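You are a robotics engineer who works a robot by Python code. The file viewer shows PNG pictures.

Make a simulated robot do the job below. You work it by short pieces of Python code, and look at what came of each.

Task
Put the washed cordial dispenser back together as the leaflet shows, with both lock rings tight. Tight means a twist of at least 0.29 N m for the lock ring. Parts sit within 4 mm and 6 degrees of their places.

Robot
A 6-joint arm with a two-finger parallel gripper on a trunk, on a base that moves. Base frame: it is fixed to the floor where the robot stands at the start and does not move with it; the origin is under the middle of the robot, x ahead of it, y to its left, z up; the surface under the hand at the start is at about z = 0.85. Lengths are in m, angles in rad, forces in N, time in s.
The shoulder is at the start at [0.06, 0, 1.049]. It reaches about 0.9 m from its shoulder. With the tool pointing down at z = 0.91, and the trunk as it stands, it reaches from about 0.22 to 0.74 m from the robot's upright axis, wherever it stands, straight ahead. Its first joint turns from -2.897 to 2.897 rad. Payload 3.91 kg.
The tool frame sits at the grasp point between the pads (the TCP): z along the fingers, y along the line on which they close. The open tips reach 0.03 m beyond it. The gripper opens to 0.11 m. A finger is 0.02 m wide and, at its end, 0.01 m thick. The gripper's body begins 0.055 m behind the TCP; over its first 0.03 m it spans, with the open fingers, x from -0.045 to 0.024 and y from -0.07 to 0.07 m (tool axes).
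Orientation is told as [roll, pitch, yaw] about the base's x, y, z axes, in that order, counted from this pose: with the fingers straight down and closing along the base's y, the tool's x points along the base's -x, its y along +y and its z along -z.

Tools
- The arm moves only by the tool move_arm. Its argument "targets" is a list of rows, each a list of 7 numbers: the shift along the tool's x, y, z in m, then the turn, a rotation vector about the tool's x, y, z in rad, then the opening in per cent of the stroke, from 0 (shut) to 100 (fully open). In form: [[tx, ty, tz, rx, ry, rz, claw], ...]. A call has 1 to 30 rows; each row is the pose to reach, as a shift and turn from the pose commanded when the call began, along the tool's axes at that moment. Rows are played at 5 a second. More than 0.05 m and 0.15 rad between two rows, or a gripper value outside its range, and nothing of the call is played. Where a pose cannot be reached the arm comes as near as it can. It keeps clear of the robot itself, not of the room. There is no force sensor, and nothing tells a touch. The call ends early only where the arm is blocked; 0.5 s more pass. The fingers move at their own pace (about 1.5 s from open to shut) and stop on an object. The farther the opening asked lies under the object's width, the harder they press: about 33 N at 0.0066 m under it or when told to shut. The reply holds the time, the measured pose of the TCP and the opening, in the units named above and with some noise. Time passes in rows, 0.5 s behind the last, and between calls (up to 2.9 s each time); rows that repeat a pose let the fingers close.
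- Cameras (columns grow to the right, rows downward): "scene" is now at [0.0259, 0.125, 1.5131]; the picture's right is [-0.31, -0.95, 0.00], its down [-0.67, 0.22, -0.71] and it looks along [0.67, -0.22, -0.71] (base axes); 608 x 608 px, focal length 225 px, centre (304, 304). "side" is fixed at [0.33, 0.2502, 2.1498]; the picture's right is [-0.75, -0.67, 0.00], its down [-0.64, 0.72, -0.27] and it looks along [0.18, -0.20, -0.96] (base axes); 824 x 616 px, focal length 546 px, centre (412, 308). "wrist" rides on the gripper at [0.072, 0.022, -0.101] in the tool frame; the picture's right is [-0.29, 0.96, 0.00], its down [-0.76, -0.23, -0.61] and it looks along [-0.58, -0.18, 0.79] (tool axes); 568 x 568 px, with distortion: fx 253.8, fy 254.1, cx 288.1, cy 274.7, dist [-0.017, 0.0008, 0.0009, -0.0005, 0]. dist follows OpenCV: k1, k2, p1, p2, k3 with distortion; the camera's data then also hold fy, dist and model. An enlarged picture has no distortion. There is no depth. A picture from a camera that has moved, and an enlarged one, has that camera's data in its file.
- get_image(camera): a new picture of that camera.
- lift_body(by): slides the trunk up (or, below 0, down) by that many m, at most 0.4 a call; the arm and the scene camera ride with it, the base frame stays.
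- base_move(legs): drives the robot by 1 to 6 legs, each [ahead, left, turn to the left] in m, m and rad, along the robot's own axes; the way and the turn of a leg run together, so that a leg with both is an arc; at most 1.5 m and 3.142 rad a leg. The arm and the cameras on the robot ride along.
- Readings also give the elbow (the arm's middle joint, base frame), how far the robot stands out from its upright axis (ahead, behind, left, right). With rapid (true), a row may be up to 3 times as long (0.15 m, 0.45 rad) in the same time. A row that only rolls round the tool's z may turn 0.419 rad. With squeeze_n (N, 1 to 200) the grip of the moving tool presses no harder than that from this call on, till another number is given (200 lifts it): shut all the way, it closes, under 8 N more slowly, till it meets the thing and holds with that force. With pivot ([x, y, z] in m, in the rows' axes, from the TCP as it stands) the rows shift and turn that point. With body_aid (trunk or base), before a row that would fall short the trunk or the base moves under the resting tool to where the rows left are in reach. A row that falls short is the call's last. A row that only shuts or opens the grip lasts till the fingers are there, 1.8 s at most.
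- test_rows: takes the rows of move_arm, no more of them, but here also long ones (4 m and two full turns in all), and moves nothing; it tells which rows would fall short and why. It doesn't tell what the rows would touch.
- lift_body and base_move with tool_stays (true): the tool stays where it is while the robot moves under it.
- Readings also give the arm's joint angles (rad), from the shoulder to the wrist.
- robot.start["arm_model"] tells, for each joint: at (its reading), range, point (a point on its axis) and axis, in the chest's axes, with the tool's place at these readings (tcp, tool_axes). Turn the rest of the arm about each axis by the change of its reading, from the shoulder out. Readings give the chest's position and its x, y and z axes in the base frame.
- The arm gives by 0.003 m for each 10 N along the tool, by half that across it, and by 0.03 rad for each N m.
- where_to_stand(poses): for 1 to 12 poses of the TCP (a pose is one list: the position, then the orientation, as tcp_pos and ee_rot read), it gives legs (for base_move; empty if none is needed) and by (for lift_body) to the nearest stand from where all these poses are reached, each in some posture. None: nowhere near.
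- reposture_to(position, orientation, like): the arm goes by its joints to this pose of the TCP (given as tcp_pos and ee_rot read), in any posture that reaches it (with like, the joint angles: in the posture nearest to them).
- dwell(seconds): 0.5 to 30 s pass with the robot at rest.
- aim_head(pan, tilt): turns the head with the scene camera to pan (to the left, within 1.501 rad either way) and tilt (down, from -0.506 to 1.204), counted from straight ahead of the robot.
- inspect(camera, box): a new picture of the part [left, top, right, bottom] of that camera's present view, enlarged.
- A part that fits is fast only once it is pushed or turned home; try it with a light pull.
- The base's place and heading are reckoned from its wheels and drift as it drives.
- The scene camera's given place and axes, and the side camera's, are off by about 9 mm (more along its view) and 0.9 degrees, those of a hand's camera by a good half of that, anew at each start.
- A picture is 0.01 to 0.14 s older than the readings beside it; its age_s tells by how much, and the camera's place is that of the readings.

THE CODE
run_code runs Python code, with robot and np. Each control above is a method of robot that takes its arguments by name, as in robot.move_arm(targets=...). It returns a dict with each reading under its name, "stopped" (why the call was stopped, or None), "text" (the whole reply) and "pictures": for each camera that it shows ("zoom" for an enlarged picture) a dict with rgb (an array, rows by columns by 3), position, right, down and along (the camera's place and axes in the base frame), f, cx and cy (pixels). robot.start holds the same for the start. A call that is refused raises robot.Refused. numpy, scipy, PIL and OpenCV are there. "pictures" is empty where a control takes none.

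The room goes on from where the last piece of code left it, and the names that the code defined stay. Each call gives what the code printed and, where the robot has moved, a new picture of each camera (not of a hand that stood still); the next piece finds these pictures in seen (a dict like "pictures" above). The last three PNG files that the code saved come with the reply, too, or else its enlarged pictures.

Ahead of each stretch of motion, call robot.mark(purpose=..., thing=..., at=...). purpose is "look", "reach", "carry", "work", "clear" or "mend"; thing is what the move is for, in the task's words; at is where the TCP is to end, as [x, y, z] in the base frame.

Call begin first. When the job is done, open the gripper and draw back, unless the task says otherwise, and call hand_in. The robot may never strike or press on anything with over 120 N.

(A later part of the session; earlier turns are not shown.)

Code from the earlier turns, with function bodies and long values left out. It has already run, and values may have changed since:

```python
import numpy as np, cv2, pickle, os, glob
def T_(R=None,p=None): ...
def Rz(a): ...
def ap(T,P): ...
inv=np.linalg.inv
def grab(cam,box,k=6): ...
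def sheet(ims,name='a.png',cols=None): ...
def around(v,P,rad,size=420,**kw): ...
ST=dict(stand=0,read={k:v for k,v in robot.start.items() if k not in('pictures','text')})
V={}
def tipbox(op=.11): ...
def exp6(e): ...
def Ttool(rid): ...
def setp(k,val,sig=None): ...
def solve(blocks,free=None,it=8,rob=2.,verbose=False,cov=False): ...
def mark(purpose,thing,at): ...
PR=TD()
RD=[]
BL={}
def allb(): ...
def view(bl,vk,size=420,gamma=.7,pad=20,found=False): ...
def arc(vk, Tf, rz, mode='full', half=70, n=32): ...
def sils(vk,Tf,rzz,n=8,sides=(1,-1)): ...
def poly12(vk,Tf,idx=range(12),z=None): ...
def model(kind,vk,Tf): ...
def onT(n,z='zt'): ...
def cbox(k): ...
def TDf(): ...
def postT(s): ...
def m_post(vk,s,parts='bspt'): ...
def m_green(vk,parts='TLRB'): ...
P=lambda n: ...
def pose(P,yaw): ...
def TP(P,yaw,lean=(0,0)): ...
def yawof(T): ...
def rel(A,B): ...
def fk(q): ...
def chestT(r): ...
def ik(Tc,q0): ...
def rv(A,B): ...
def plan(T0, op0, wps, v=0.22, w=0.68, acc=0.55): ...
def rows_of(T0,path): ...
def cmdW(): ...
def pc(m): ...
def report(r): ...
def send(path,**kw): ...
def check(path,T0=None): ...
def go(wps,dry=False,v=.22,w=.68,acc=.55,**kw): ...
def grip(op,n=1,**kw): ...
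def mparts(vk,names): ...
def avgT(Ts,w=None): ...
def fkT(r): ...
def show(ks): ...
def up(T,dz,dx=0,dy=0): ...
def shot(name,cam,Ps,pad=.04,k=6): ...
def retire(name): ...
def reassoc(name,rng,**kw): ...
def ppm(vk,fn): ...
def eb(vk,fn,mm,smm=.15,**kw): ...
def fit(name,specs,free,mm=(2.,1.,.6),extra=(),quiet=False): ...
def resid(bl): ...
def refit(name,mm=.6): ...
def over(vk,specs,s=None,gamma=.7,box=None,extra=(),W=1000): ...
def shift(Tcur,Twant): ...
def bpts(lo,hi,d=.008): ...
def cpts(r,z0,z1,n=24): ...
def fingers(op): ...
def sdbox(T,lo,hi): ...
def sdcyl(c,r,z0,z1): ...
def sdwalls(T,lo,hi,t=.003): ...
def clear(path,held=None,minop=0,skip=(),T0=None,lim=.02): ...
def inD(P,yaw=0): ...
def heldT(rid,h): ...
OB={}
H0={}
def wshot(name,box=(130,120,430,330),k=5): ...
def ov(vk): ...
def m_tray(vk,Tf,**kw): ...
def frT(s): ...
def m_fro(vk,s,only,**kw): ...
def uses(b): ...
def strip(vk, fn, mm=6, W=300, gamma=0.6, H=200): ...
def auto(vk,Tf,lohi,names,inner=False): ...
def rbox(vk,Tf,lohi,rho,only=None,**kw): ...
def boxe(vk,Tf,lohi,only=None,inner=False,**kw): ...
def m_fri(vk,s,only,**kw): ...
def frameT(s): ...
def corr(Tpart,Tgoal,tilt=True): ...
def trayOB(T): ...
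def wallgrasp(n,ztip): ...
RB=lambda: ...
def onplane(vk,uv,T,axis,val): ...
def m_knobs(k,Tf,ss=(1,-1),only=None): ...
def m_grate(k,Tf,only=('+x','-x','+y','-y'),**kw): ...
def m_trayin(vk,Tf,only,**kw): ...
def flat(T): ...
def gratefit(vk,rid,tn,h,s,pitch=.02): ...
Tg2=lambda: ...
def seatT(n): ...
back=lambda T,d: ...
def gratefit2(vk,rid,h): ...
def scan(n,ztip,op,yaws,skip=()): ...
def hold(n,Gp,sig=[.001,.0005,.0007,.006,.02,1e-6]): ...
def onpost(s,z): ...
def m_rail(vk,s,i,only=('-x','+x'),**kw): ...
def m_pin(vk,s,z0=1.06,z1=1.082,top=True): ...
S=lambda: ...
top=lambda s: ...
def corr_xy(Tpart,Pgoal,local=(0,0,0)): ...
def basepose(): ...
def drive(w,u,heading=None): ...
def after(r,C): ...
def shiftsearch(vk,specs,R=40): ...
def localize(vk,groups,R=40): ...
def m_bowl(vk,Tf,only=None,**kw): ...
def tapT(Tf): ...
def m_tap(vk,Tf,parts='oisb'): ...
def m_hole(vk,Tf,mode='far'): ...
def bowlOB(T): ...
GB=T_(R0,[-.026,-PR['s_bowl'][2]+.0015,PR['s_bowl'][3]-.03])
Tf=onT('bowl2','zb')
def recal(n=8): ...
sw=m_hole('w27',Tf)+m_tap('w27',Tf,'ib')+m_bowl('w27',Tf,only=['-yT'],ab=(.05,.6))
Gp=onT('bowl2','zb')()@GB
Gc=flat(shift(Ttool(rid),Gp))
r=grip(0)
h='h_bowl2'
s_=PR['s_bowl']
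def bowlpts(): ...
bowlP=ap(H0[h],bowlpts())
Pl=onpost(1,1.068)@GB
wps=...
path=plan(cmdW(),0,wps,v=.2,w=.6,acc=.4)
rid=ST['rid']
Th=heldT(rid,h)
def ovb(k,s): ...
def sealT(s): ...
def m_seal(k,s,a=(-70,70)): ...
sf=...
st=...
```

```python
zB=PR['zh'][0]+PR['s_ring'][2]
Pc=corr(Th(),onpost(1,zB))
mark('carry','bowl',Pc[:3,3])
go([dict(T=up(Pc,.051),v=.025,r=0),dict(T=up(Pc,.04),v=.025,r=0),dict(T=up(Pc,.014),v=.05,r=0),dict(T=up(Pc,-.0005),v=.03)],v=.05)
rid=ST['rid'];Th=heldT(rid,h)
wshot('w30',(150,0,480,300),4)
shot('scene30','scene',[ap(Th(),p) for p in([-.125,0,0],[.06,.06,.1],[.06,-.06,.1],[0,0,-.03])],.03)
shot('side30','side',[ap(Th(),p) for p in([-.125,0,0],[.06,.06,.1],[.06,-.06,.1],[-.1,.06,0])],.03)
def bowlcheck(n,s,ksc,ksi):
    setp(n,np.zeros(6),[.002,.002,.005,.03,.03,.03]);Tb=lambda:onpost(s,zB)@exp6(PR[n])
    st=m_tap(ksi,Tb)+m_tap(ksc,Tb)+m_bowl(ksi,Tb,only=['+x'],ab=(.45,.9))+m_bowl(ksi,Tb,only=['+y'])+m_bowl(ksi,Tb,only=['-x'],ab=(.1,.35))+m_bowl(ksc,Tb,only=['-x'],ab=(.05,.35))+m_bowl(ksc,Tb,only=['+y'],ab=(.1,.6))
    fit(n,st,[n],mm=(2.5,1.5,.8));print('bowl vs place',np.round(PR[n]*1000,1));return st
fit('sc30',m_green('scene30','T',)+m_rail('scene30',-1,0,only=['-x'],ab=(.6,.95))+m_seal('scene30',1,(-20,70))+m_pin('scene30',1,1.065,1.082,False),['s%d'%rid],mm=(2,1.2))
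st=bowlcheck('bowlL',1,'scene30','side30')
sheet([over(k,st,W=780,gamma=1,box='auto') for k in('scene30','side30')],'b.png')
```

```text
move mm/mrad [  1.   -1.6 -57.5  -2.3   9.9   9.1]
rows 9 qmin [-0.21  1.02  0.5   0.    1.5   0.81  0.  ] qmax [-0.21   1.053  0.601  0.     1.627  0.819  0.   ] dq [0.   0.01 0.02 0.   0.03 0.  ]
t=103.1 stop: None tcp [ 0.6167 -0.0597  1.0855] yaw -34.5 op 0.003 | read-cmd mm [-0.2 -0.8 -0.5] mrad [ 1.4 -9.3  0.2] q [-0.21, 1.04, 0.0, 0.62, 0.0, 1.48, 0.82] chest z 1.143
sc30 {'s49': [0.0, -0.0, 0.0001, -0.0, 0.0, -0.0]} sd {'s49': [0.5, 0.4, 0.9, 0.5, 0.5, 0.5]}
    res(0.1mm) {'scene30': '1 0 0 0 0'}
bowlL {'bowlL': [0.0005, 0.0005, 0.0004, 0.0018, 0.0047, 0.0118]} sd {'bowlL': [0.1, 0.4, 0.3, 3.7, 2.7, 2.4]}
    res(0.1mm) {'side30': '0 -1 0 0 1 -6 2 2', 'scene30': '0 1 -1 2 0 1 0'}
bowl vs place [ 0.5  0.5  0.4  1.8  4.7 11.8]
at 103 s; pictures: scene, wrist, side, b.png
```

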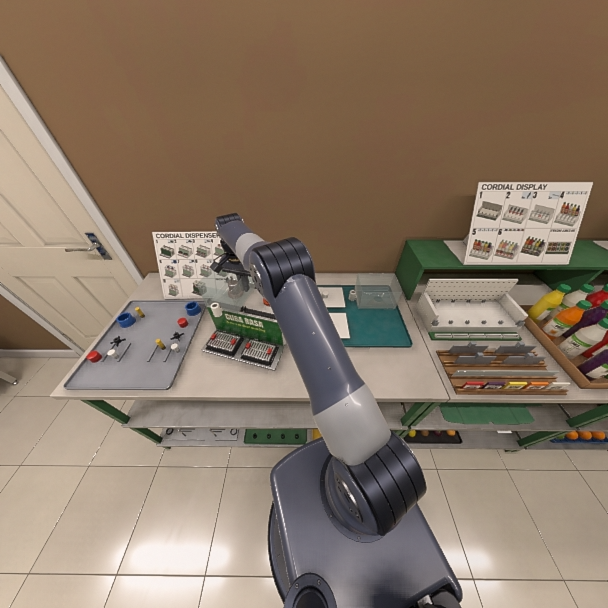

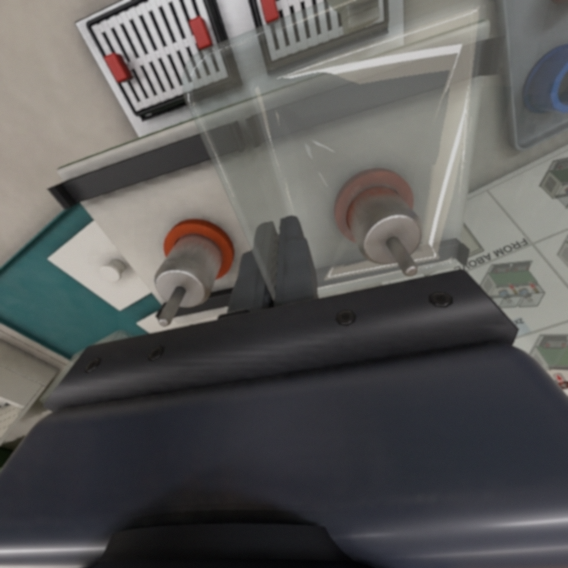

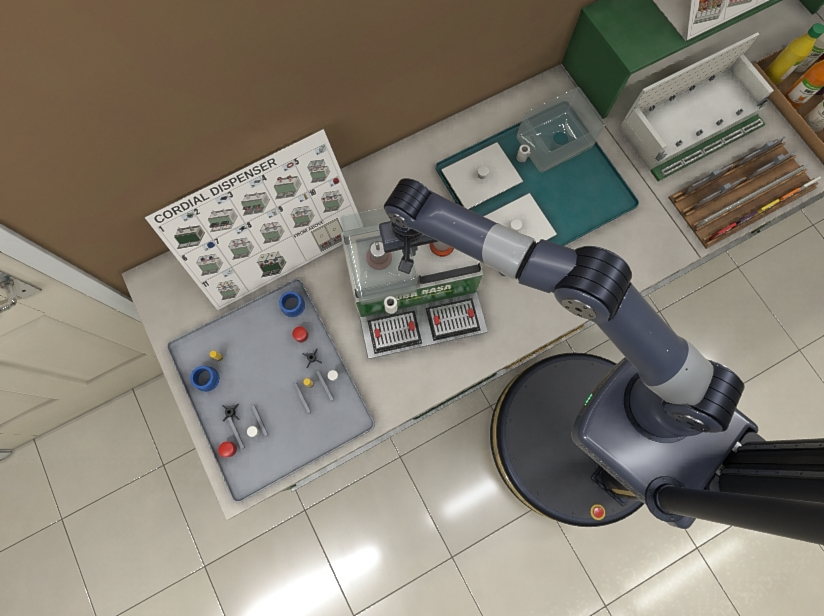

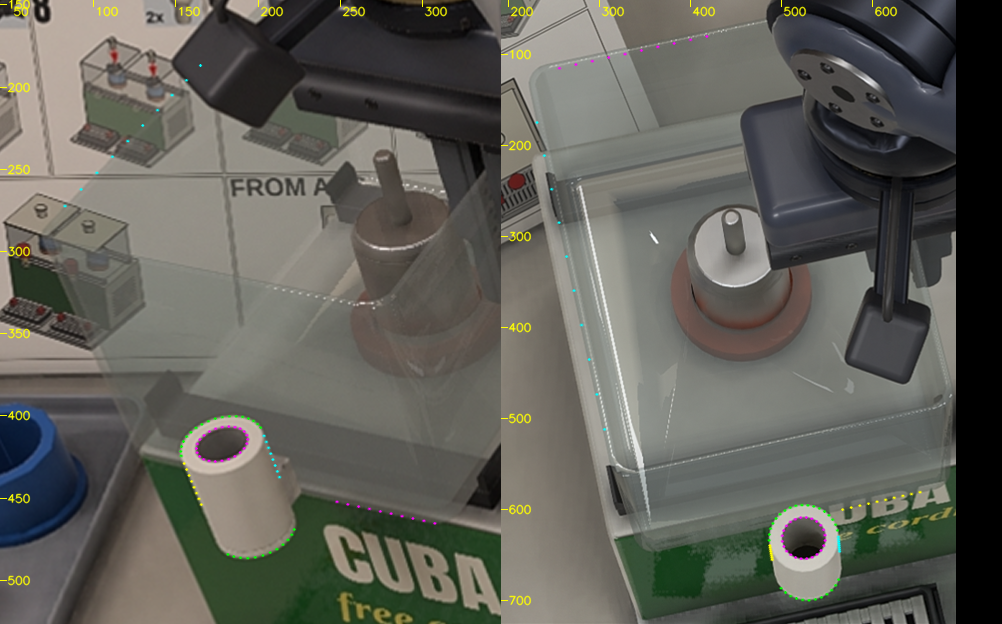

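```python
OB['bowlL']=bowlOB(onpost(1,zB))
Gp=onT('bowl1','zb')()@GB
wps=[dict(T=up(cmdW(),.10),r=.03),dict(T=TP([.55,-.42,1.17],np.radians(-90)),r=.12),dict(T=up(Gp,.14),r=.05,op=pc(.028)),dict(T=up(Gp,.072))]
path=plan(cmdW(),pc(.02),wps);print(check(path));op0=ST['op'];ST['op']=pc(.02);m=clear(path+[(Gp,pc(.028))],skip=['table']);ST['op']=op0
assert m>.003
mark('clear','bowl',up(cmdW(),.1)[:3,3])
grip(pc(.02))
mark('reach','bowl',Gp[:3,3])
go(wps);rid=ST['rid']
wshot('w31',(200,0,480,300),4)
Tf=onT('bowl1','zb')
sw=m_hole('w31',Tf)+m_tap('w31',Tf,'ib')+m_bowl('w31',Tf,only=['-yT'],ab=(.05,.6))
Tb=lambda:onpost(1,zB)@exp6(PR['bowlL'])
P4=[ap(Tb(),p) for p in([-.125,0,0],[.06,.06,.1],[.06,-.06,.1],[-.1,.06,0],[-.1,-.06,0])]
shot('scene31','scene',P4,.03);shot('side31','side',P4,.02)
fit('sc31',m_green('scene31','TR')+m_rail('scene31',-1,0)+m_post('scene31',-1,'sp'),['s%d'%rid],mm=(2,1.2),quiet=True)
st=bowlcheck('bowlL',1,'scene31','side31')
sheet([over('w31',sw,W=700,gamma=1,extra=[ap(Gp,c) for c in tipbox(.028)]),over('scene31',st,W=700,gamma=1)],'a.png')
```

```text
rows 19 qmin [-0.21  0.83  0.38  0.    1.45  0.81  0.  ] qmax [0.643 1.277 0.747 0.002 1.72  1.27  0.   ] dq [0.07 0.09 0.12 0.   0.12 0.05]
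True
clear mm: {'fing-bowlL': np.float64(7.4), 'fing-bowl1': np.float64(12.5)}
t=103.6 stop: None tcp [ 0.6164 -0.0591  1.0846] yaw -34.5 op 0.0197 | read-cmd mm [-0.5 -0.2 -1.4] mrad [-3.4  1.3  0.3] q [-0.21, 1.05, 0.0, 0.6, -0.0, 1.5, 0.82] chest z 1.143
rows 19 qmin [-0.21  0.83  0.38  0.    1.45  0.81  0.  ] qmax [0.643 1.277 0.746 0.002 1.721 1.27  0.   ] dq [0.07 0.09 0.12 0.   0.12 0.05]
t=108.4 stop: None tcp [ 0.5361 -0.5919  1.0014] yaw -109.2 op 0.027 | read-cmd mm [-0.5  0.3 -0.1] mrad [-4.8 -1.5  1.2] q [0.64, 1.27, 0.0, 0.43, -0.0, 1.44, 1.27] chest z 1.143
bowlL {'bowlL': [0.0003, 0.0005, 0.0001, -0.003, 0.0053, 0.0134]} sd {'bowlL': [0.1, 0.4, 0.3, 3.6, 2.6, 2.2]}
    res(0.1mm) {'side31': '0 -1 0 0 1 -7 2 2', 'scene31': '0 0 -4 2 0 1 1'}
bowl vs place [ 0.3  0.5  0.1 -3.   5.3 13.4]
at 108 s; pictures: scene, wrist, side, a.png
```

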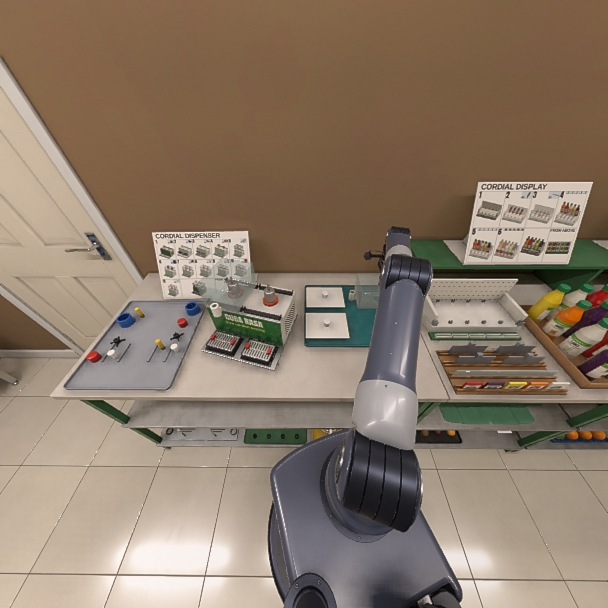

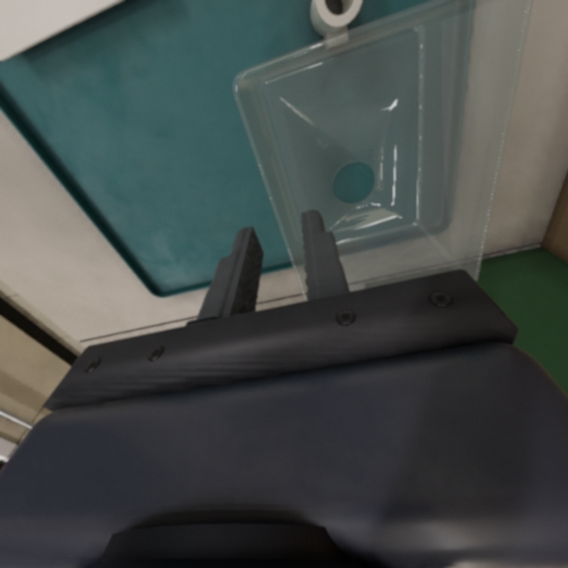

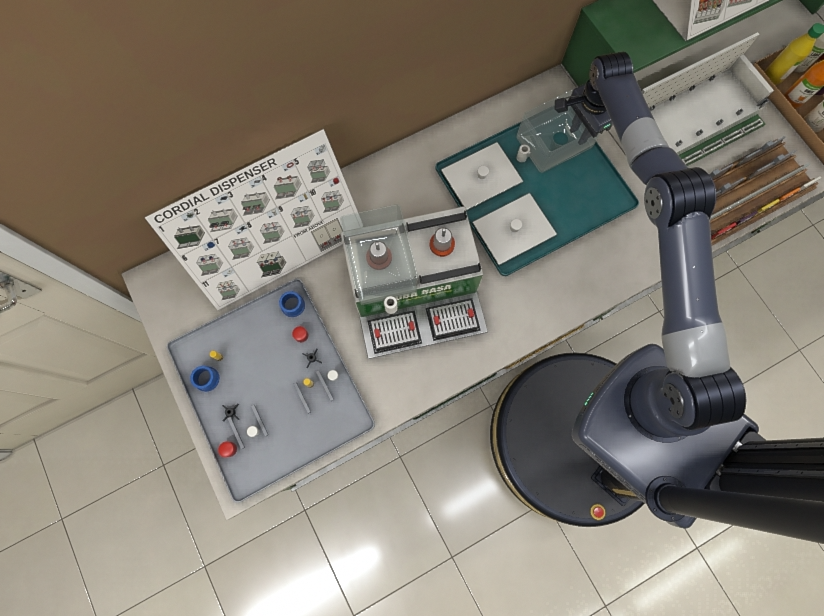

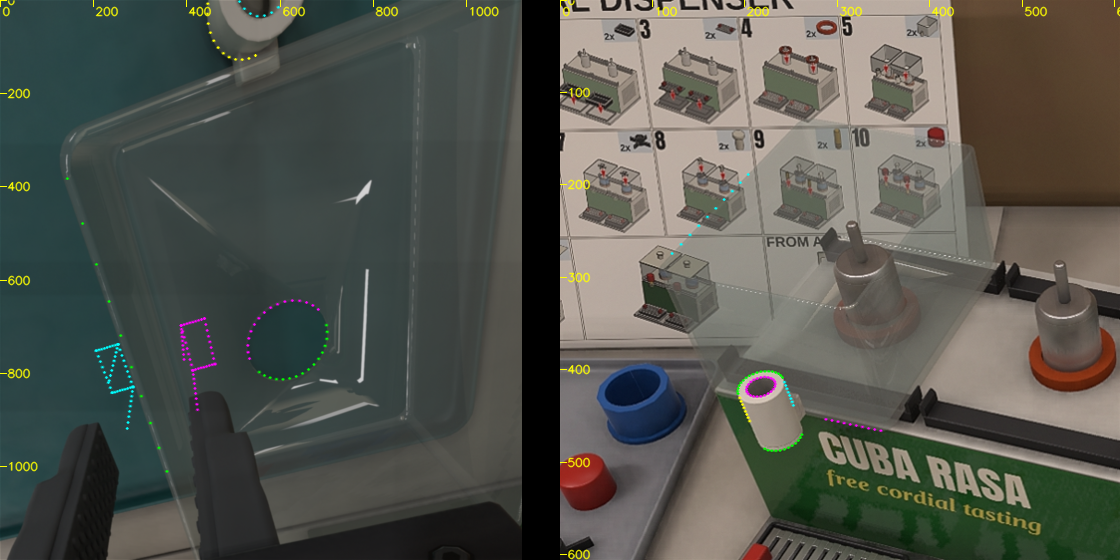

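```python
fit('w31',sw,['t%d'%rid],mm=(1.5,1,.6))
Gc=flat(shift(Ttool(rid),Gp))
h='h_bowl1';H0[h]=inv(GB);setp(h,[0,0,0,.008,-.002,0],[.001,.001,.001,.03,.02,.008]);OB.pop('bowl1')
Pl=onpost(-1,1.068)@GB
wps=[dict(T=up(Gc,.13,-.02,.012),r=.07),dict(T=TP([.49,-.40,1.175],np.radians(-75)),r=.08),dict(T=up(Pl,.042),r=.016),dict(T=Pl,v=.06)]
path=plan(Gc,0,wps,v=.2,w=.6,acc=.4);assert check(path)
assert clear(path[1:],bowlP,.003,T0=path[0][0],skip=['table'])>.008
mark('reach','bowl',Gp[:3,3])
go([dict(T=Gc,v=.09)],v=.1)
r=grip(0);assert .001<r['opening']<.005
mark('carry','bowl',(onpost(-1,1.0095)@GB)[:3,3])
go(wps,v=.2,w=.6,acc=.4);rid=ST['rid'];Th=heldT(rid,h)
wshot('w32',(250,60,540,290),4)
shot('scene32','scene',[ap(Th(),p) for p in([-.125,0,0],[.06,.06,.1],[.06,-.06,.1],[0,0,-.06],[-.125,.145,-.06])],.03)
shot('side32','side',[ap(Th(),p) for p in([-.125,0,0],[.06,.06,.1],[.06,-.06,.1],[-.1,.06,0])],.03)
sheet([over('w32',ovb('w32',-1)+m_rail('w32',-1,0)+m_pin('w32',1),W=800,gamma=1)],'a.png')
sheet([over(k,ovb(k,-1),W=700,gamma=1,box='auto') for k in('scene32','side32')],'b.png')
```

```text
w31 {'t51': [0.0004, 0.0002, -0.0, 0.0002, -0.0, 0.0002]} sd {'t51': [0.2, 0.1, 0.2, 1.0, 1.1, 0.8]}
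    res(0.1mm) {'w31': '-1 -1 _ 0 0'}
rows 20 qmin [-0.03  0.63  0.47 -0.    1.33  0.64  0.  ] qmax [0.643 1.346 1.077 0.    1.478 1.274 0.   ] dq [0.07 0.09 0.1  0.   0.04 0.08]
clear mm: {'held-postR': np.float64(12.5), 'held-pinR': np.float64(15.7), 'held-bowlL': np.float64(17.6)}
rows 5 qmin [0.64 1.28 0.43 0.   1.32 1.27 0.  ] qmax [0.641 1.364 0.453 0.    1.425 1.269 0.   ] dq [0.   0.02 0.01 0.   0.03 0.  ]
t=109.8 stop: None tcp [ 0.5356 -0.5926  0.93  ] yaw -109.2 op 0.027 | read-cmd mm [-1.  -0.3 -0.3] mrad [-4.8 -1.5  1.8] q [0.64, 1.36, 0.0, 0.46, -0.0, 1.31, 1.27] chest z 1.143
t=110.5 stop: None tcp [ 0.5356 -0.5929  0.9301] yaw -109.2 op 0.0026 | read-cmd mm [-1.  -0.6 -0.2] mrad [-4.1  0.4  1.8] q [0.64, 1.36, 0.0, 0.46, -0.0, 1.32, 1.27] chest z 1.143
rows 20 qmin [-0.03  0.63  0.47 -0.    1.33  0.64  0.  ] qmax [0.643 1.346 1.077 0.    1.478 1.274 0.   ] dq [0.07 0.09 0.1  0.   0.04 0.08]
t=115.6 stop: None tcp [ 0.5316 -0.1771  1.143 ] yaw -34.9 op 0.0029 | read-cmd mm [ 0.4 -0.7 -0.4] mrad [-4.7  2.1  1.3] q [-0.03, 0.69, 0.0, 1.08, -0.0, 1.37, 0.64] chest z 1.144
at 116 s; pictures: scene, wrist, side, a.png, b.png
```

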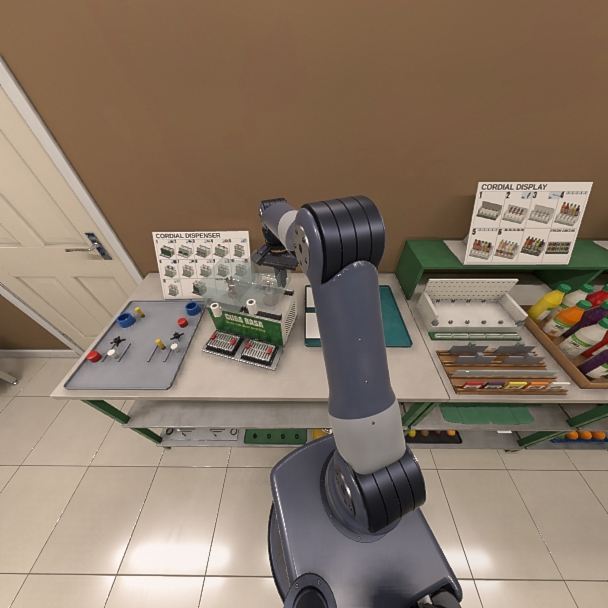

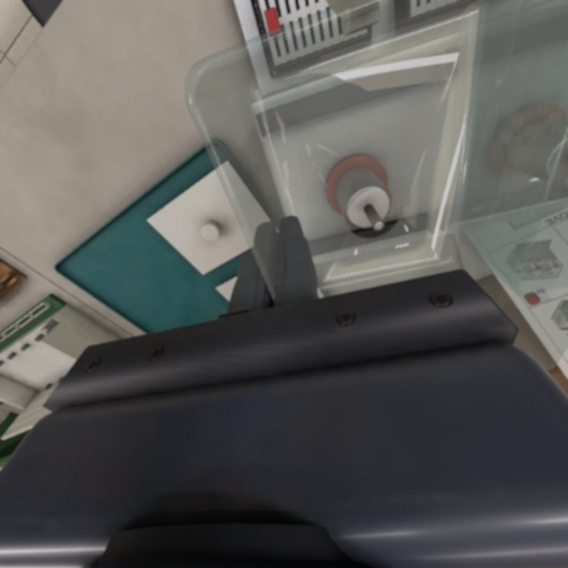

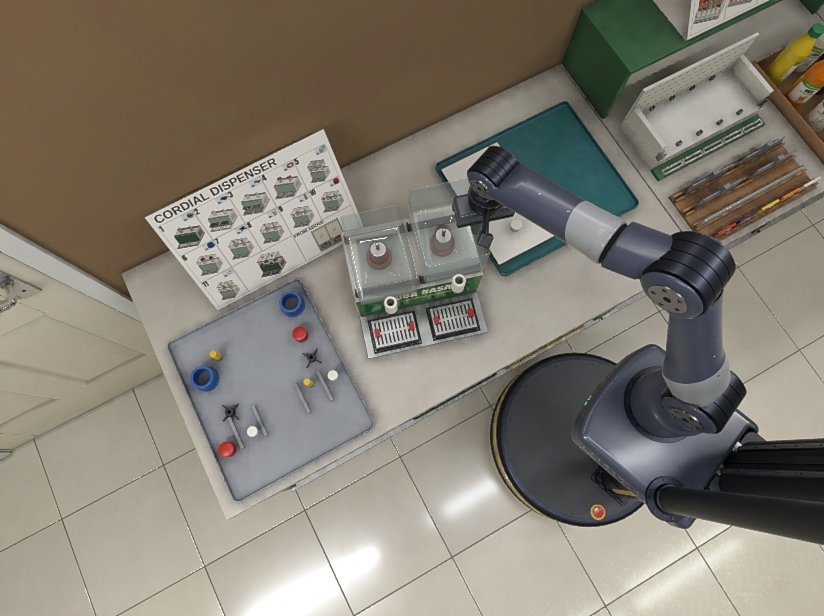

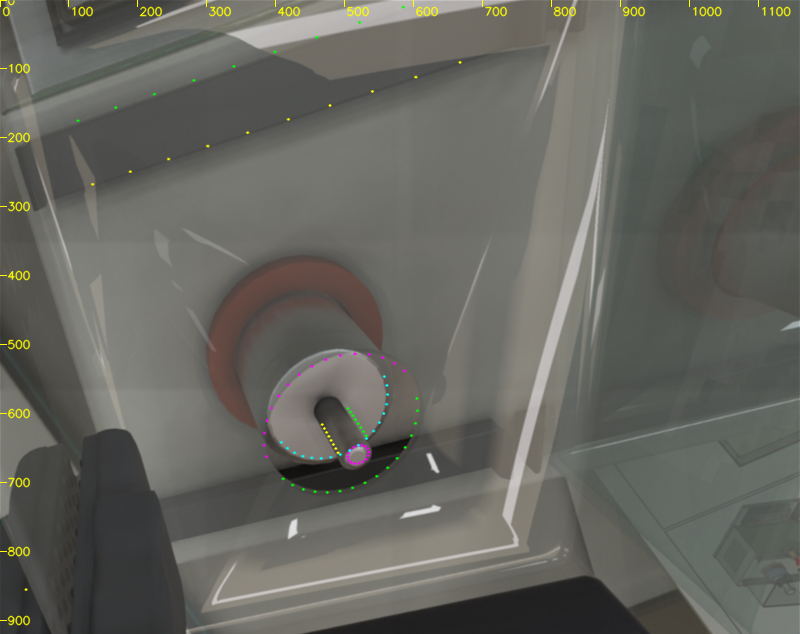

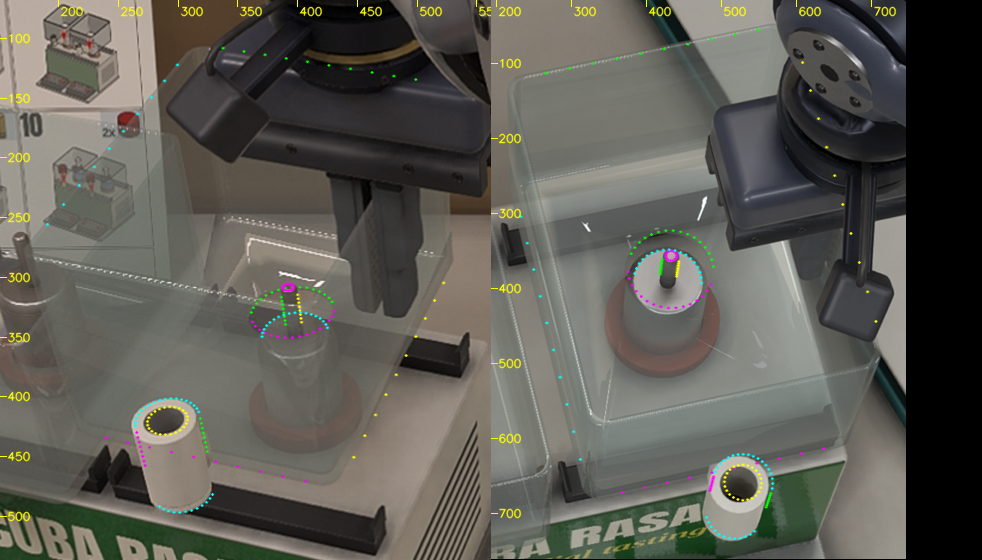

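```python
sf=m_pin('w32',-1,1.062,1.075,False)+m_rail('w32',-1,0,only=['+x'])+[arc('w32',postT(-1),lambda:(.0168,1.0551),(90,150)),arc('w32',postT(-1),lambda:(.0168,1.0551),(210,270))]+m_seal('w32',-1)
fit('w32',sf,['t%d'%rid],mm=(1.2,.8,.6))
fit('sc32',m_green('scene32','TR')+m_rail('scene32',-1,0,only=['-x'],ab=(.1,.55))+m_tap('scene32',lambda:onpost(1,zB)@exp6(PR['bowlL'])),['s%d'%rid],mm=(2,1.2))
st=m_hole('w32',Th)+m_hole('side32',Th)+m_tap('side32',Th)+m_tap('scene32',Th)+m_bowl('side32',Th,only=['+x'],ab=(.3,.9))+m_bowl('side32',Th,only=['+y'])+m_bowl('side32',Th,only=['-x'],ab=(.1,.35))+m_bowl('scene32',Th,only=['-x'],ab=(.05,.35))+m_bowl('scene32',Th,only=['-y'],ab=(.05,.5))
fit(h,st,[h],mm=(2.,1.2,.8))
solve(BL['w32']+BL['sc32']+BL[h],[h,'t%d'%rid,'s%d'%rid])
e=rel(onpost(-1,1.0555),Th());print(np.round(e*1000,1));assert np.abs(e[:2]).max()<.003 and np.abs(e[3:]).max()<.03
Pc=corr(Th(),onpost(-1,zB)@T_(Rz(-.003)))
mark('carry','bowl',Pc[:3,3])
go([dict(T=up(Pc,.051),v=.025,r=0),dict(T=up(Pc,.04),v=.025,r=0),dict(T=up(Pc,.014),v=.05,r=0),dict(T=up(Pc,-.0005),v=.03)],v=.05)
rid=ST['rid'];Th=heldT(rid,h)
shot('scene33','scene',[ap(Th(),p) for p in([-.125,0,0],[.06,.06,.1],[.06,-.06,.1],[0,0,-.03],[-.125,.145,0])],.03)
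shot('side33','side',[ap(Th(),p) for p in([-.125,0,0],[.06,.06,.1],[.06,-.06,.1],[-.1,.06,0])],.03)
fit('sc33',m_green('scene33','TR')+m_tap('scene33',lambda:onpost(1,zB)@exp6(PR['bowlL'])),['s%d'%rid],mm=(2,1.2))
st=bowlcheck('bowlR',-1,'scene33','side33')
sheet([over(k,st,W=680,gamma=1,box='auto') for k in('scene33','side33')],'b.png')
```

```text
w32 {'t54': [0.0006, 0.0004, -0.0013, -0.0001, 0.0001, -0.0]} sd {'t54': [0.2, 0.1, 0.3, 1.1, 1.2, 1.1]}
    res(0.1mm) {'w32': '0 0 -1 1 1 -1'}
sc32 {'s54': [0.0001, -0.0, -0.0006, -0.0, -0.0, 0.0001]} sd {'s54': [0.4, 0.4, 0.6, 0.5, 0.5, 0.4]}
    res(0.1mm) {'scene32': '0 1 -1 0 0 -3 2 0'}
h_bowl1 {'h_bowl1': [0.0004, 0.0014, -0.0019, 0.0041, -0.0017, 0.0015]} sd {'h_bowl1': [0.1, 0.1, 0.2, 2.8, 1.2, 1.0]}
    res(0.1mm) {'w32': '-1 0', 'side32': '3 -3 1 -1 -1 -1 -3 -2 5 -5', 'scene32': '0 0 -4 0 1 3 3'}
[-0.7  1.2 12.4  0.3 -3.   3.9]
move mm/mrad [ -0.1  -1.4 -58.3   1.5   2.6  -6.9]
rows 10 qmin [-0.03  0.69  1.08  0.    1.23  0.64  0.  ] qmax [-0.025  0.75   1.162  0.002  1.365  0.646  0.   ] dq [0.   0.01 0.01 0.   0.02 0.  ]
t=117.9 stop: None tcp [ 0.5303 -0.1765  1.0853] yaw -35.4 op 0.0029 | read-cmd mm [-0.7  1.   0.6] mrad [-2.5 -5.6  0.2] q [-0.03, 0.74, 0.0, 1.17, 0.0, 1.23, 0.65] chest z 1.144
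sc33 {'s55': [0.0, -0.0, -0.0001, -0.0, 0.0, 0.0002]} sd {'s55': [0.4, 0.4, 0.4, 0.6, 0.5, 0.7]}
    res(0.1mm) {'scene33': '-1 0 0 0 1 1 0'}
bowlR {'bowlR': [0.0009, 0.0004, 0.0012, 0.0119, -0.0008, -0.0021]} sd {'bowlR': [0.1, 0.1, 0.3, 3.5, 2.8, 1.1]}
    res(0.1mm) {'side33': '0 -1 -1 -1 1 -4 1 1', 'scene33': '1 0 -3 0 -1 1 1'}
bowl vs place [ 0.9  0.4  1.2 11.9 -0.8 -2.1]
at 118 s; pictures: scene, wrist, side, b.png
```

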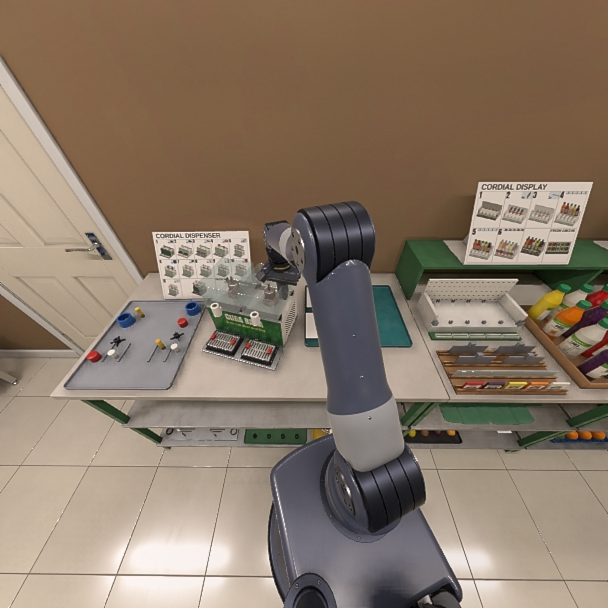

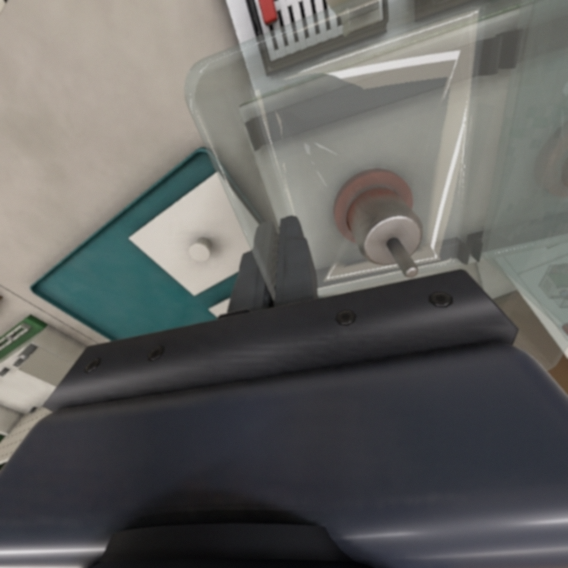

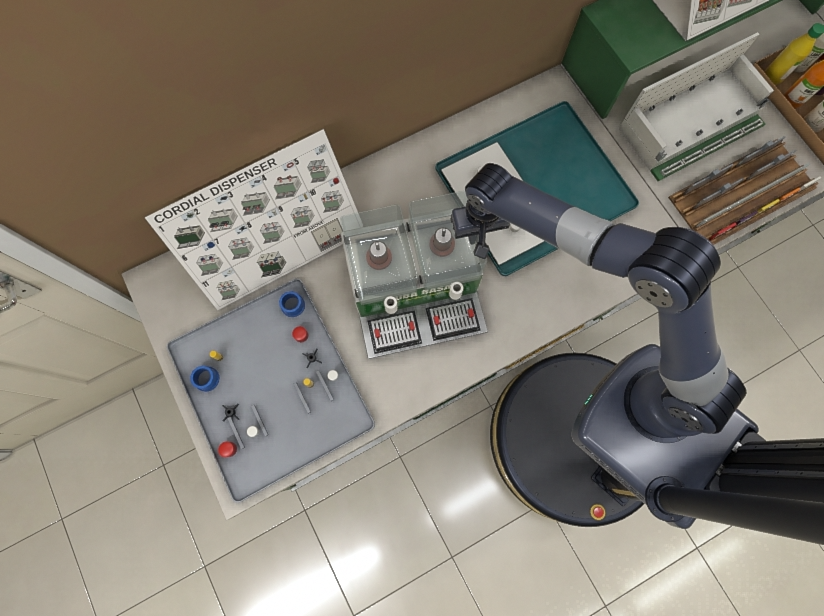

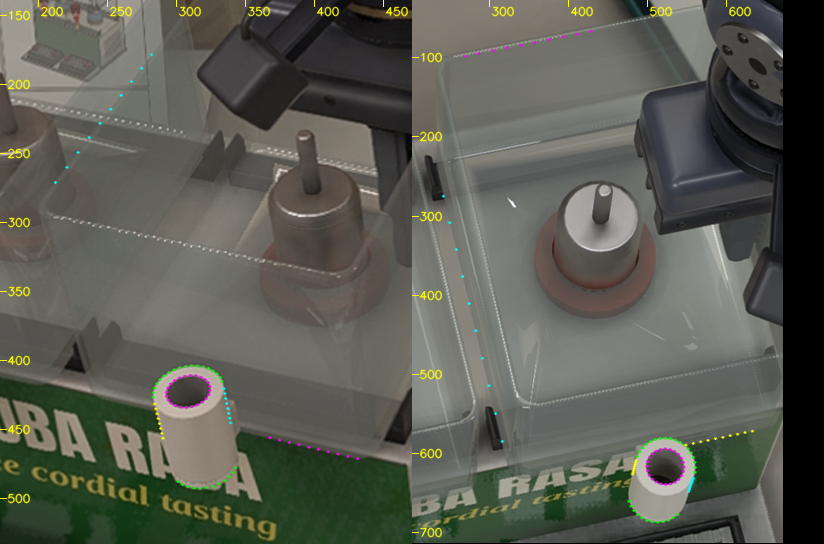

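```python
OB['bowlR']=bowlOB(onpost(-1,zB))
mark('clear','bowl',up(cmdW(),.11)[:3,3])
grip(pc(.02))
wps=[dict(T=up(cmdW(),.105),op=pc(.03))]
go(wps)
mark('reach','lock ring',[*PR['blue2'][:2],.905])
drive(.003,.33);rid=ST['rid']
V['scene34']=grab('scene',[265,265,490,375])
k='scene34'
sheet([over(k,mparts(k,['blue1','red1','imp1','wh1','yel1'])+m_green(k)+m_tap(k,lambda:onpost(1,zB))+m_tap(k,lambda:onpost(-1,zB)),W=1200)],'a.png')
```

```text
t=118.7 stop: None tcp [ 0.5304 -0.177   1.0839] yaw -35.4 op 0.0199 | read-cmd mm [-0.6  0.5 -0.8] mrad [-1.   3.2 -0.8] q [-0.02, 0.75, 0.0, 1.16, 0.0, 1.24, 0.65] chest z 1.144
rows 5 qmin [-0.03  0.66  0.98  0.    1.25  0.65  0.  ] qmax [-0.025  0.741  1.15   0.002  1.499  0.646  0.   ] dq [0.   0.03 0.06 0.   0.09 0.  ]
t=120.3 stop: None tcp [ 0.5313 -0.1776  1.1888] yaw -35.4 op 0.03 | read-cmd mm [ 0.3 -0.1 -0.9] mrad [-1.   3.2 -0.8] q [-0.03, 0.66, 0.0, 0.98, 0.0, 1.5, 0.65] chest z 1.144
from w,u 0.0058177562366269605 -0.20260240987494585 leg [0.1739 0.5034 0.    ]
time_s: 123.6
tcp_pos: [0.7075, 0.3203, 1.1891]
ee_rot: [-0.005, 0.005, -0.628]
opening: 0.03
joint angles: [-0.026, 0.661, 0.0, 0.983, 0.0, 1.504, 0.646]
elbow: [0.3759, 0.313, 1.4461]
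trunk travel left (down, up): [-0.583, 0.007]
robot x, y, heading: [0.1111, 0.3075, -0.001]
stands out: [0.645, 0.296, 0.296, 0.296]
chest position: [0.1147, 0.3093, 1.1435]
chest axes: [[1.0, -0.0058, -0.001], [0.0058, 1.0, -0.0005], [0.001, 0.0005, 1.0]]
head pan, tilt: [-0.316, 0.785]
t=123.6 stop: None tcp [0.7057 0.3301 1.1891] yaw -35.4 op 0.03 | read-cmd mm [ 0.7  0.6 -0.6] mrad [-2.6  4.4 -1. ] q [-0.03, 0.66, 0.0, 0.98, 0.0, 1.5, 0.65] chest z 1.143
at 124 s; pictures: scene, wrist, side, a.png
```

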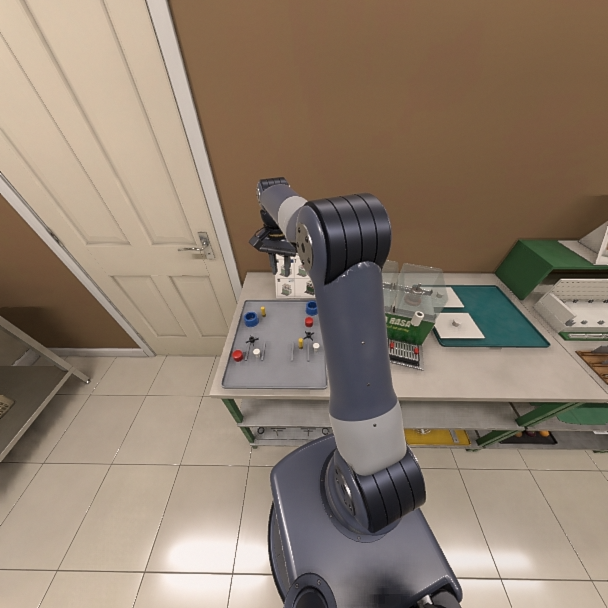

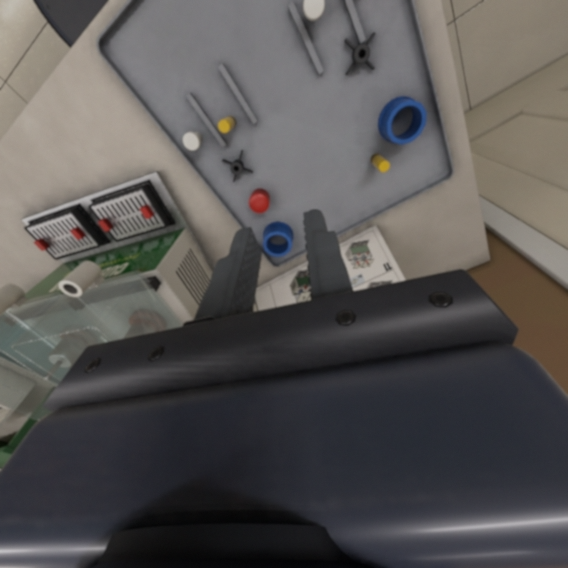

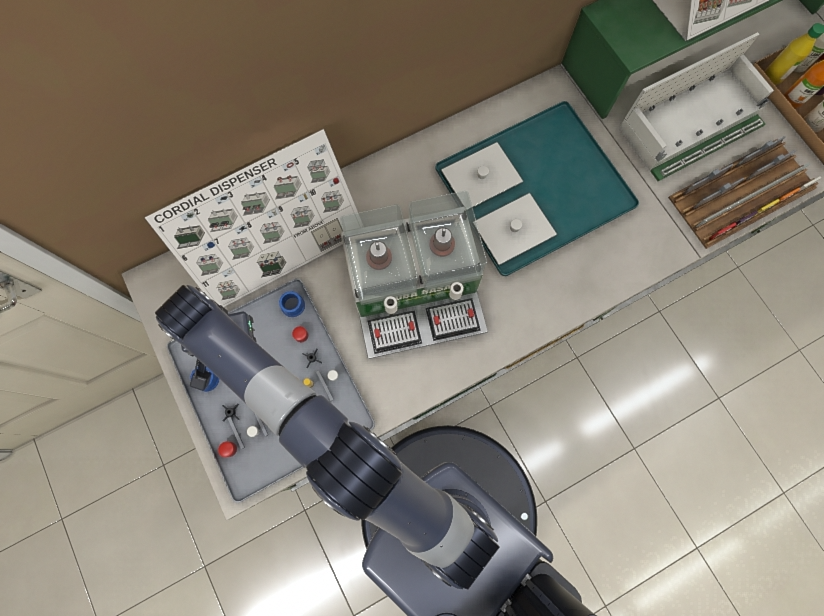

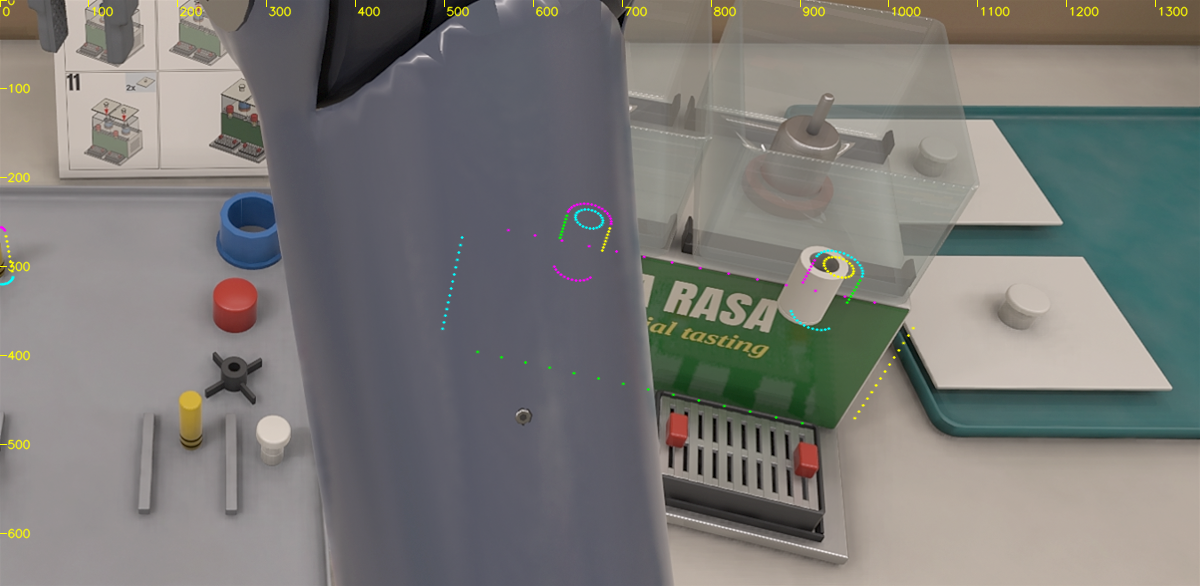

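```python
V['scene34']=grab('scene',[220,265,490,375])
groups=[mparts(k,[n]) for n in['blue1','red1','red2','wh1','wh2','yel1','yel2']]+[boxe(k,onT('lid2','zl'),cbox('s_lid'),only=['-x','+x','+y','-y']),m_green(k,'R')+m_post(k,-1,'p')]
bl=localize(k,groups,R=30)
wshot('w34',(0,30,440,310),4)
TbL=lambda:onpost(1,zB)@exp6(PR['bowlL']);TbR=lambda:onpost(-1,zB)@exp6(PR['bowlR'])
fit('w34',mparts('w34',['blue1','red2','wh2','yel1','yel2','imp1','imp2']),['t%d'%rid],mm=(2.5,1.5,1))
shot('side34','side',[ap(T(),p) for T in(TbL,TbR) for p in([-.125,0,0],[.06,.06,.1],[.06,-.06,.1],[-.1,.06,0],[-.1,-.06,0])],.02)
def bowlspec(ksi,Tb): return m_tap(ksi,Tb)+m_bowl(ksi,Tb,only=['+x','+y','-y'])+m_bowl(ksi,Tb,only=['-x'],ab=(.1,.35))
for n,Tb,ex in(('bowlL',TbL,m_tap('w34',TbL,'oi')),('bowlR',TbR,m_tap(k,TbR))):
    setp(n,np.zeros(6),[.001,.001,.003,.01,.01,.02]);fit(n,bowlspec('side34',Tb)+ex,[n],mm=(2,1.2,.8))
for n in('blue1','blue2'):
    best=[]
    for a in np.radians(np.arange(0,30,2.)):
        Tf=lambda:onT(n)()@T_(Rz(a));bs=[eb(*s,1.,near=.1) for s in poly12('side0',Tf)];best.append(np.mean([np.std(b()*b.w) for b in bs if len(b.q)>2]))
    setp('a_'+n,[np.radians(2*np.argmin(best))],.1);Tf=lambda n=n:onT(n)()@T_(Rz(PR['a_'+n][0]))
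    fit('flat_'+n,poly12('side0',Tf)+(poly12('w34',Tf) if n=='blue1' else []),['a_'+n,'s_blue'] if 0 else ['a_'+n],mm=(1,.7));print(np.degrees(PR['a_'+n]))
sheet([view(BL['flat_'+n],'side0',400) for n in('blue1','blue2')]+[over('side34',BL['bowlL']+BL['bowlR'],W=500,gamma=1)],'a.png')
sd_=solve(allb(),it=2,cov=True);show(['wrist','B3','D','blue1','blue2','s_blue','bowlL','bowlR','zh','s_post'])
```

```text
[-9. -6.] [-11.  -7.] [-11.  -4.] [-12.  -7.] [-13.  -5.] [-9. -5.] [-12.  -7.] [-12.  -2.] [-11.  -9.] [-0.0042 -0.0049  0.0131]
scene34 {'B3': [-0.004, -0.0054, 0.0132], 's58': [0.0, 0.0001, 0.0001, -0.0001, -0.0002, 0.0002]} sd {'B3': [0.7, 0.7, 1.0], 's58': [0.5, 0.4, 0.4, 0.5, 0.7, 0.7]}
    res(0.1mm) {'scene34': '1 0 1 0 1 -1 2 -1 2 -1 0 0 0 1 0 1 0 -1 1 0 3 5 0 -2 1 10 1 -1 2 -12 -2 3 0 0 0'}
w34 {'t58': [-0.0003, 0.0006, 0.0005, 0.0008, 0.0002, -0.0002]} sd {'t58': [0.3, 0.3, 0.1, 0.9, 0.9, 0.3]}
    res(0.1mm) {'w34': '-1 0 0 0 1 -1 1 0 -2 -1 2 3 4 -3 2 -3 3 -3 1 -2 -2 -2 -1'}
bowlL {'bowlL': [0.0004, -0.0002, 0.0005, 0.0016, 0.0049, 0.0073]} sd {'bowlL': [0.1, 0.3, 0.4, 3.0, 2.9, 1.8]}
    res(0.1mm) {'side34': '2 -1 0 0 0 -3 -2 2 2', 'w34': '-1 0'}
bowlR {'bowlR': [0.0005, 0.0002, 0.0006, 0.0108, -0.0003, -0.002]} sd {'bowlR': [0.1, 0.1, 0.5, 2.2, 2.9, 1.0]}
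    res(0.1mm) {'side34': '0 -1 -1 -1 1 -3 1 -2 1', 'scene34': '0 1 -1 2 -1'}
flat_blue1 {'a_blue1': [0.4154]} sd {'a_blue1': [15.0]}
    res(0.1mm) {'side0': '-6 -5 -5 -4 -4 -4 -5 -5 -4 -3 -4 -6', 'w34': '-6 -6 -7 -7 -4 -4 -4 -3 -3 -5 -7 -6'}
[23.7986]
flat_blue2 {'a_blue2': [0.387]} sd {'a_blue2': [19.2]}
    res(0.1mm) {'side0': '-7 -6 -4 -3 -4 -4 -4 -2 -3 -1 0 -7'}
[22.1762]
wrist [ 0.004   0.0039 -0.0013 -0.0034  0.0025 -0.0114] [0.1 0.2 0.2 0.6 0.5 0.5]
B3 [-0.0035 -0.0052  0.0133] [0.7 0.8 0.7]
D [ 0.6301 -0.0804 -0.6115] [0.3 0.3 0.8]
blue1 [0.8093 0.4486 0.    ] [0.5 0.5 0. ]
blue2 [ 0.7878  0.1816 -0.    ] [0.4 0.4 0. ]
s_blue [0.0206 0.0259 0.0348 0.0298] [0.  0.  0.1 0.1]
bowlL [ 0.0004 -0.0001  0.0006  0.0018  0.0027  0.0079] [0.2 0.3 0.5 2.8 3.  1.7]
bowlR [ 0.0004  0.0001  0.0008  0.009   0.0001 -0.0019] [0.2 0.2 0.6 2.4 3.1 1.1]
zh [1.0006] [0.2]
s_post [0.0199 0.0164 1.0556 0.004 ] [0.  0.1 0.3 0. ]
at 124 s; pictures: a.png
```

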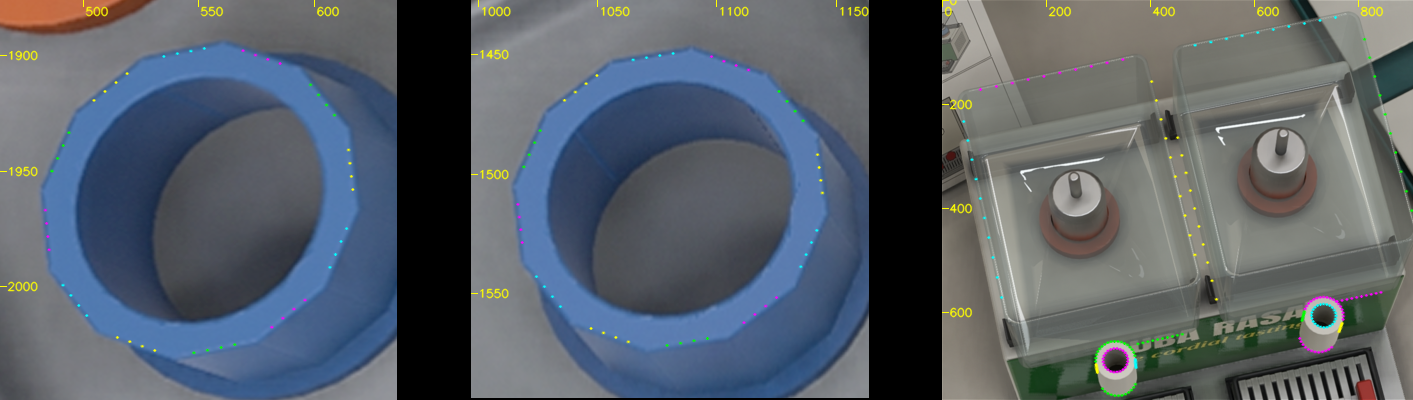

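```python
zB=PR['zh'][0]+PR['s_ring'][2]-.0002
for n in('bowlL','bowlR'): PR[n][2]-=zB-1.0095
for n,Tb in(('bowlL',TbL),('bowlR',TbR)): OB[n]=bowlOB(Tb())
r_=RD[rid];ST['cmd']=TP((r_['T']@exp6(PR['t%d'%rid]))[:3,3],yawof(ST['cmd']))
ZG=.0198+.03
Gp=TP([*PR['blue2'][:2],PR['zt'][0]+ZG],PR['a_blue2'][0]+np.radians(30))
wps=[dict(T=up(Gp,.11),r=.06,op=pc(.066)),dict(T=up(Gp,.028))]
path=plan(cmdW(),ST['op'],wps);assert check(path);assert clear(path+[(Gp,pc(.066))],skip=['table'])>.0025
mark('reach','lock ring',Gp[:3,3])
go(wps);rid=ST['rid']
wshot('w35',(130,60,440,300),4)
Tf=lambda:onT('blue2')()@T_(Rz(PR['a_blue2'][0]))
sheet([over('w35',model('blue','w35',Tf)+poly12('w35',Tf)+mparts('w35',['red2']),W=800,extra=[ap(Gp,c) for c in tipbox(.066)])],'a.png')
```

```text
rows 16 qmin [-0.02  0.67  0.72  0.    1.18 -1.11  0.  ] qmax [0.205 1.233 0.987 0.001 1.488 0.612 0.   ] dq [0.02 0.07 0.03 0.   0.05 0.15]
clear mm: {'fing-blue2': np.float64(2.7), 'fing-rim': np.float64(12.6), 'fing-red2': np.float64(19.1)}
rows 16 qmin [-0.02  0.67  0.72  0.    1.18 -1.11  0.  ] qmax [0.205 1.233 0.987 0.001 1.488 0.612 0.   ] dq [0.02 0.07 0.03 0.   0.05 0.15]
t=127.1 stop: None tcp [0.7855 0.1807 0.9308] yaw 52.4 op 0.0655 | read-cmd mm [-2.4 -0.8 -1.5] mrad [-5.1 12.9  3.7] q [0.2, 1.23, 0.0, 0.73, -0.0, 1.19, -1.11] chest z 1.143
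at 127 s; pictures: scene, wrist, side, a.png
```

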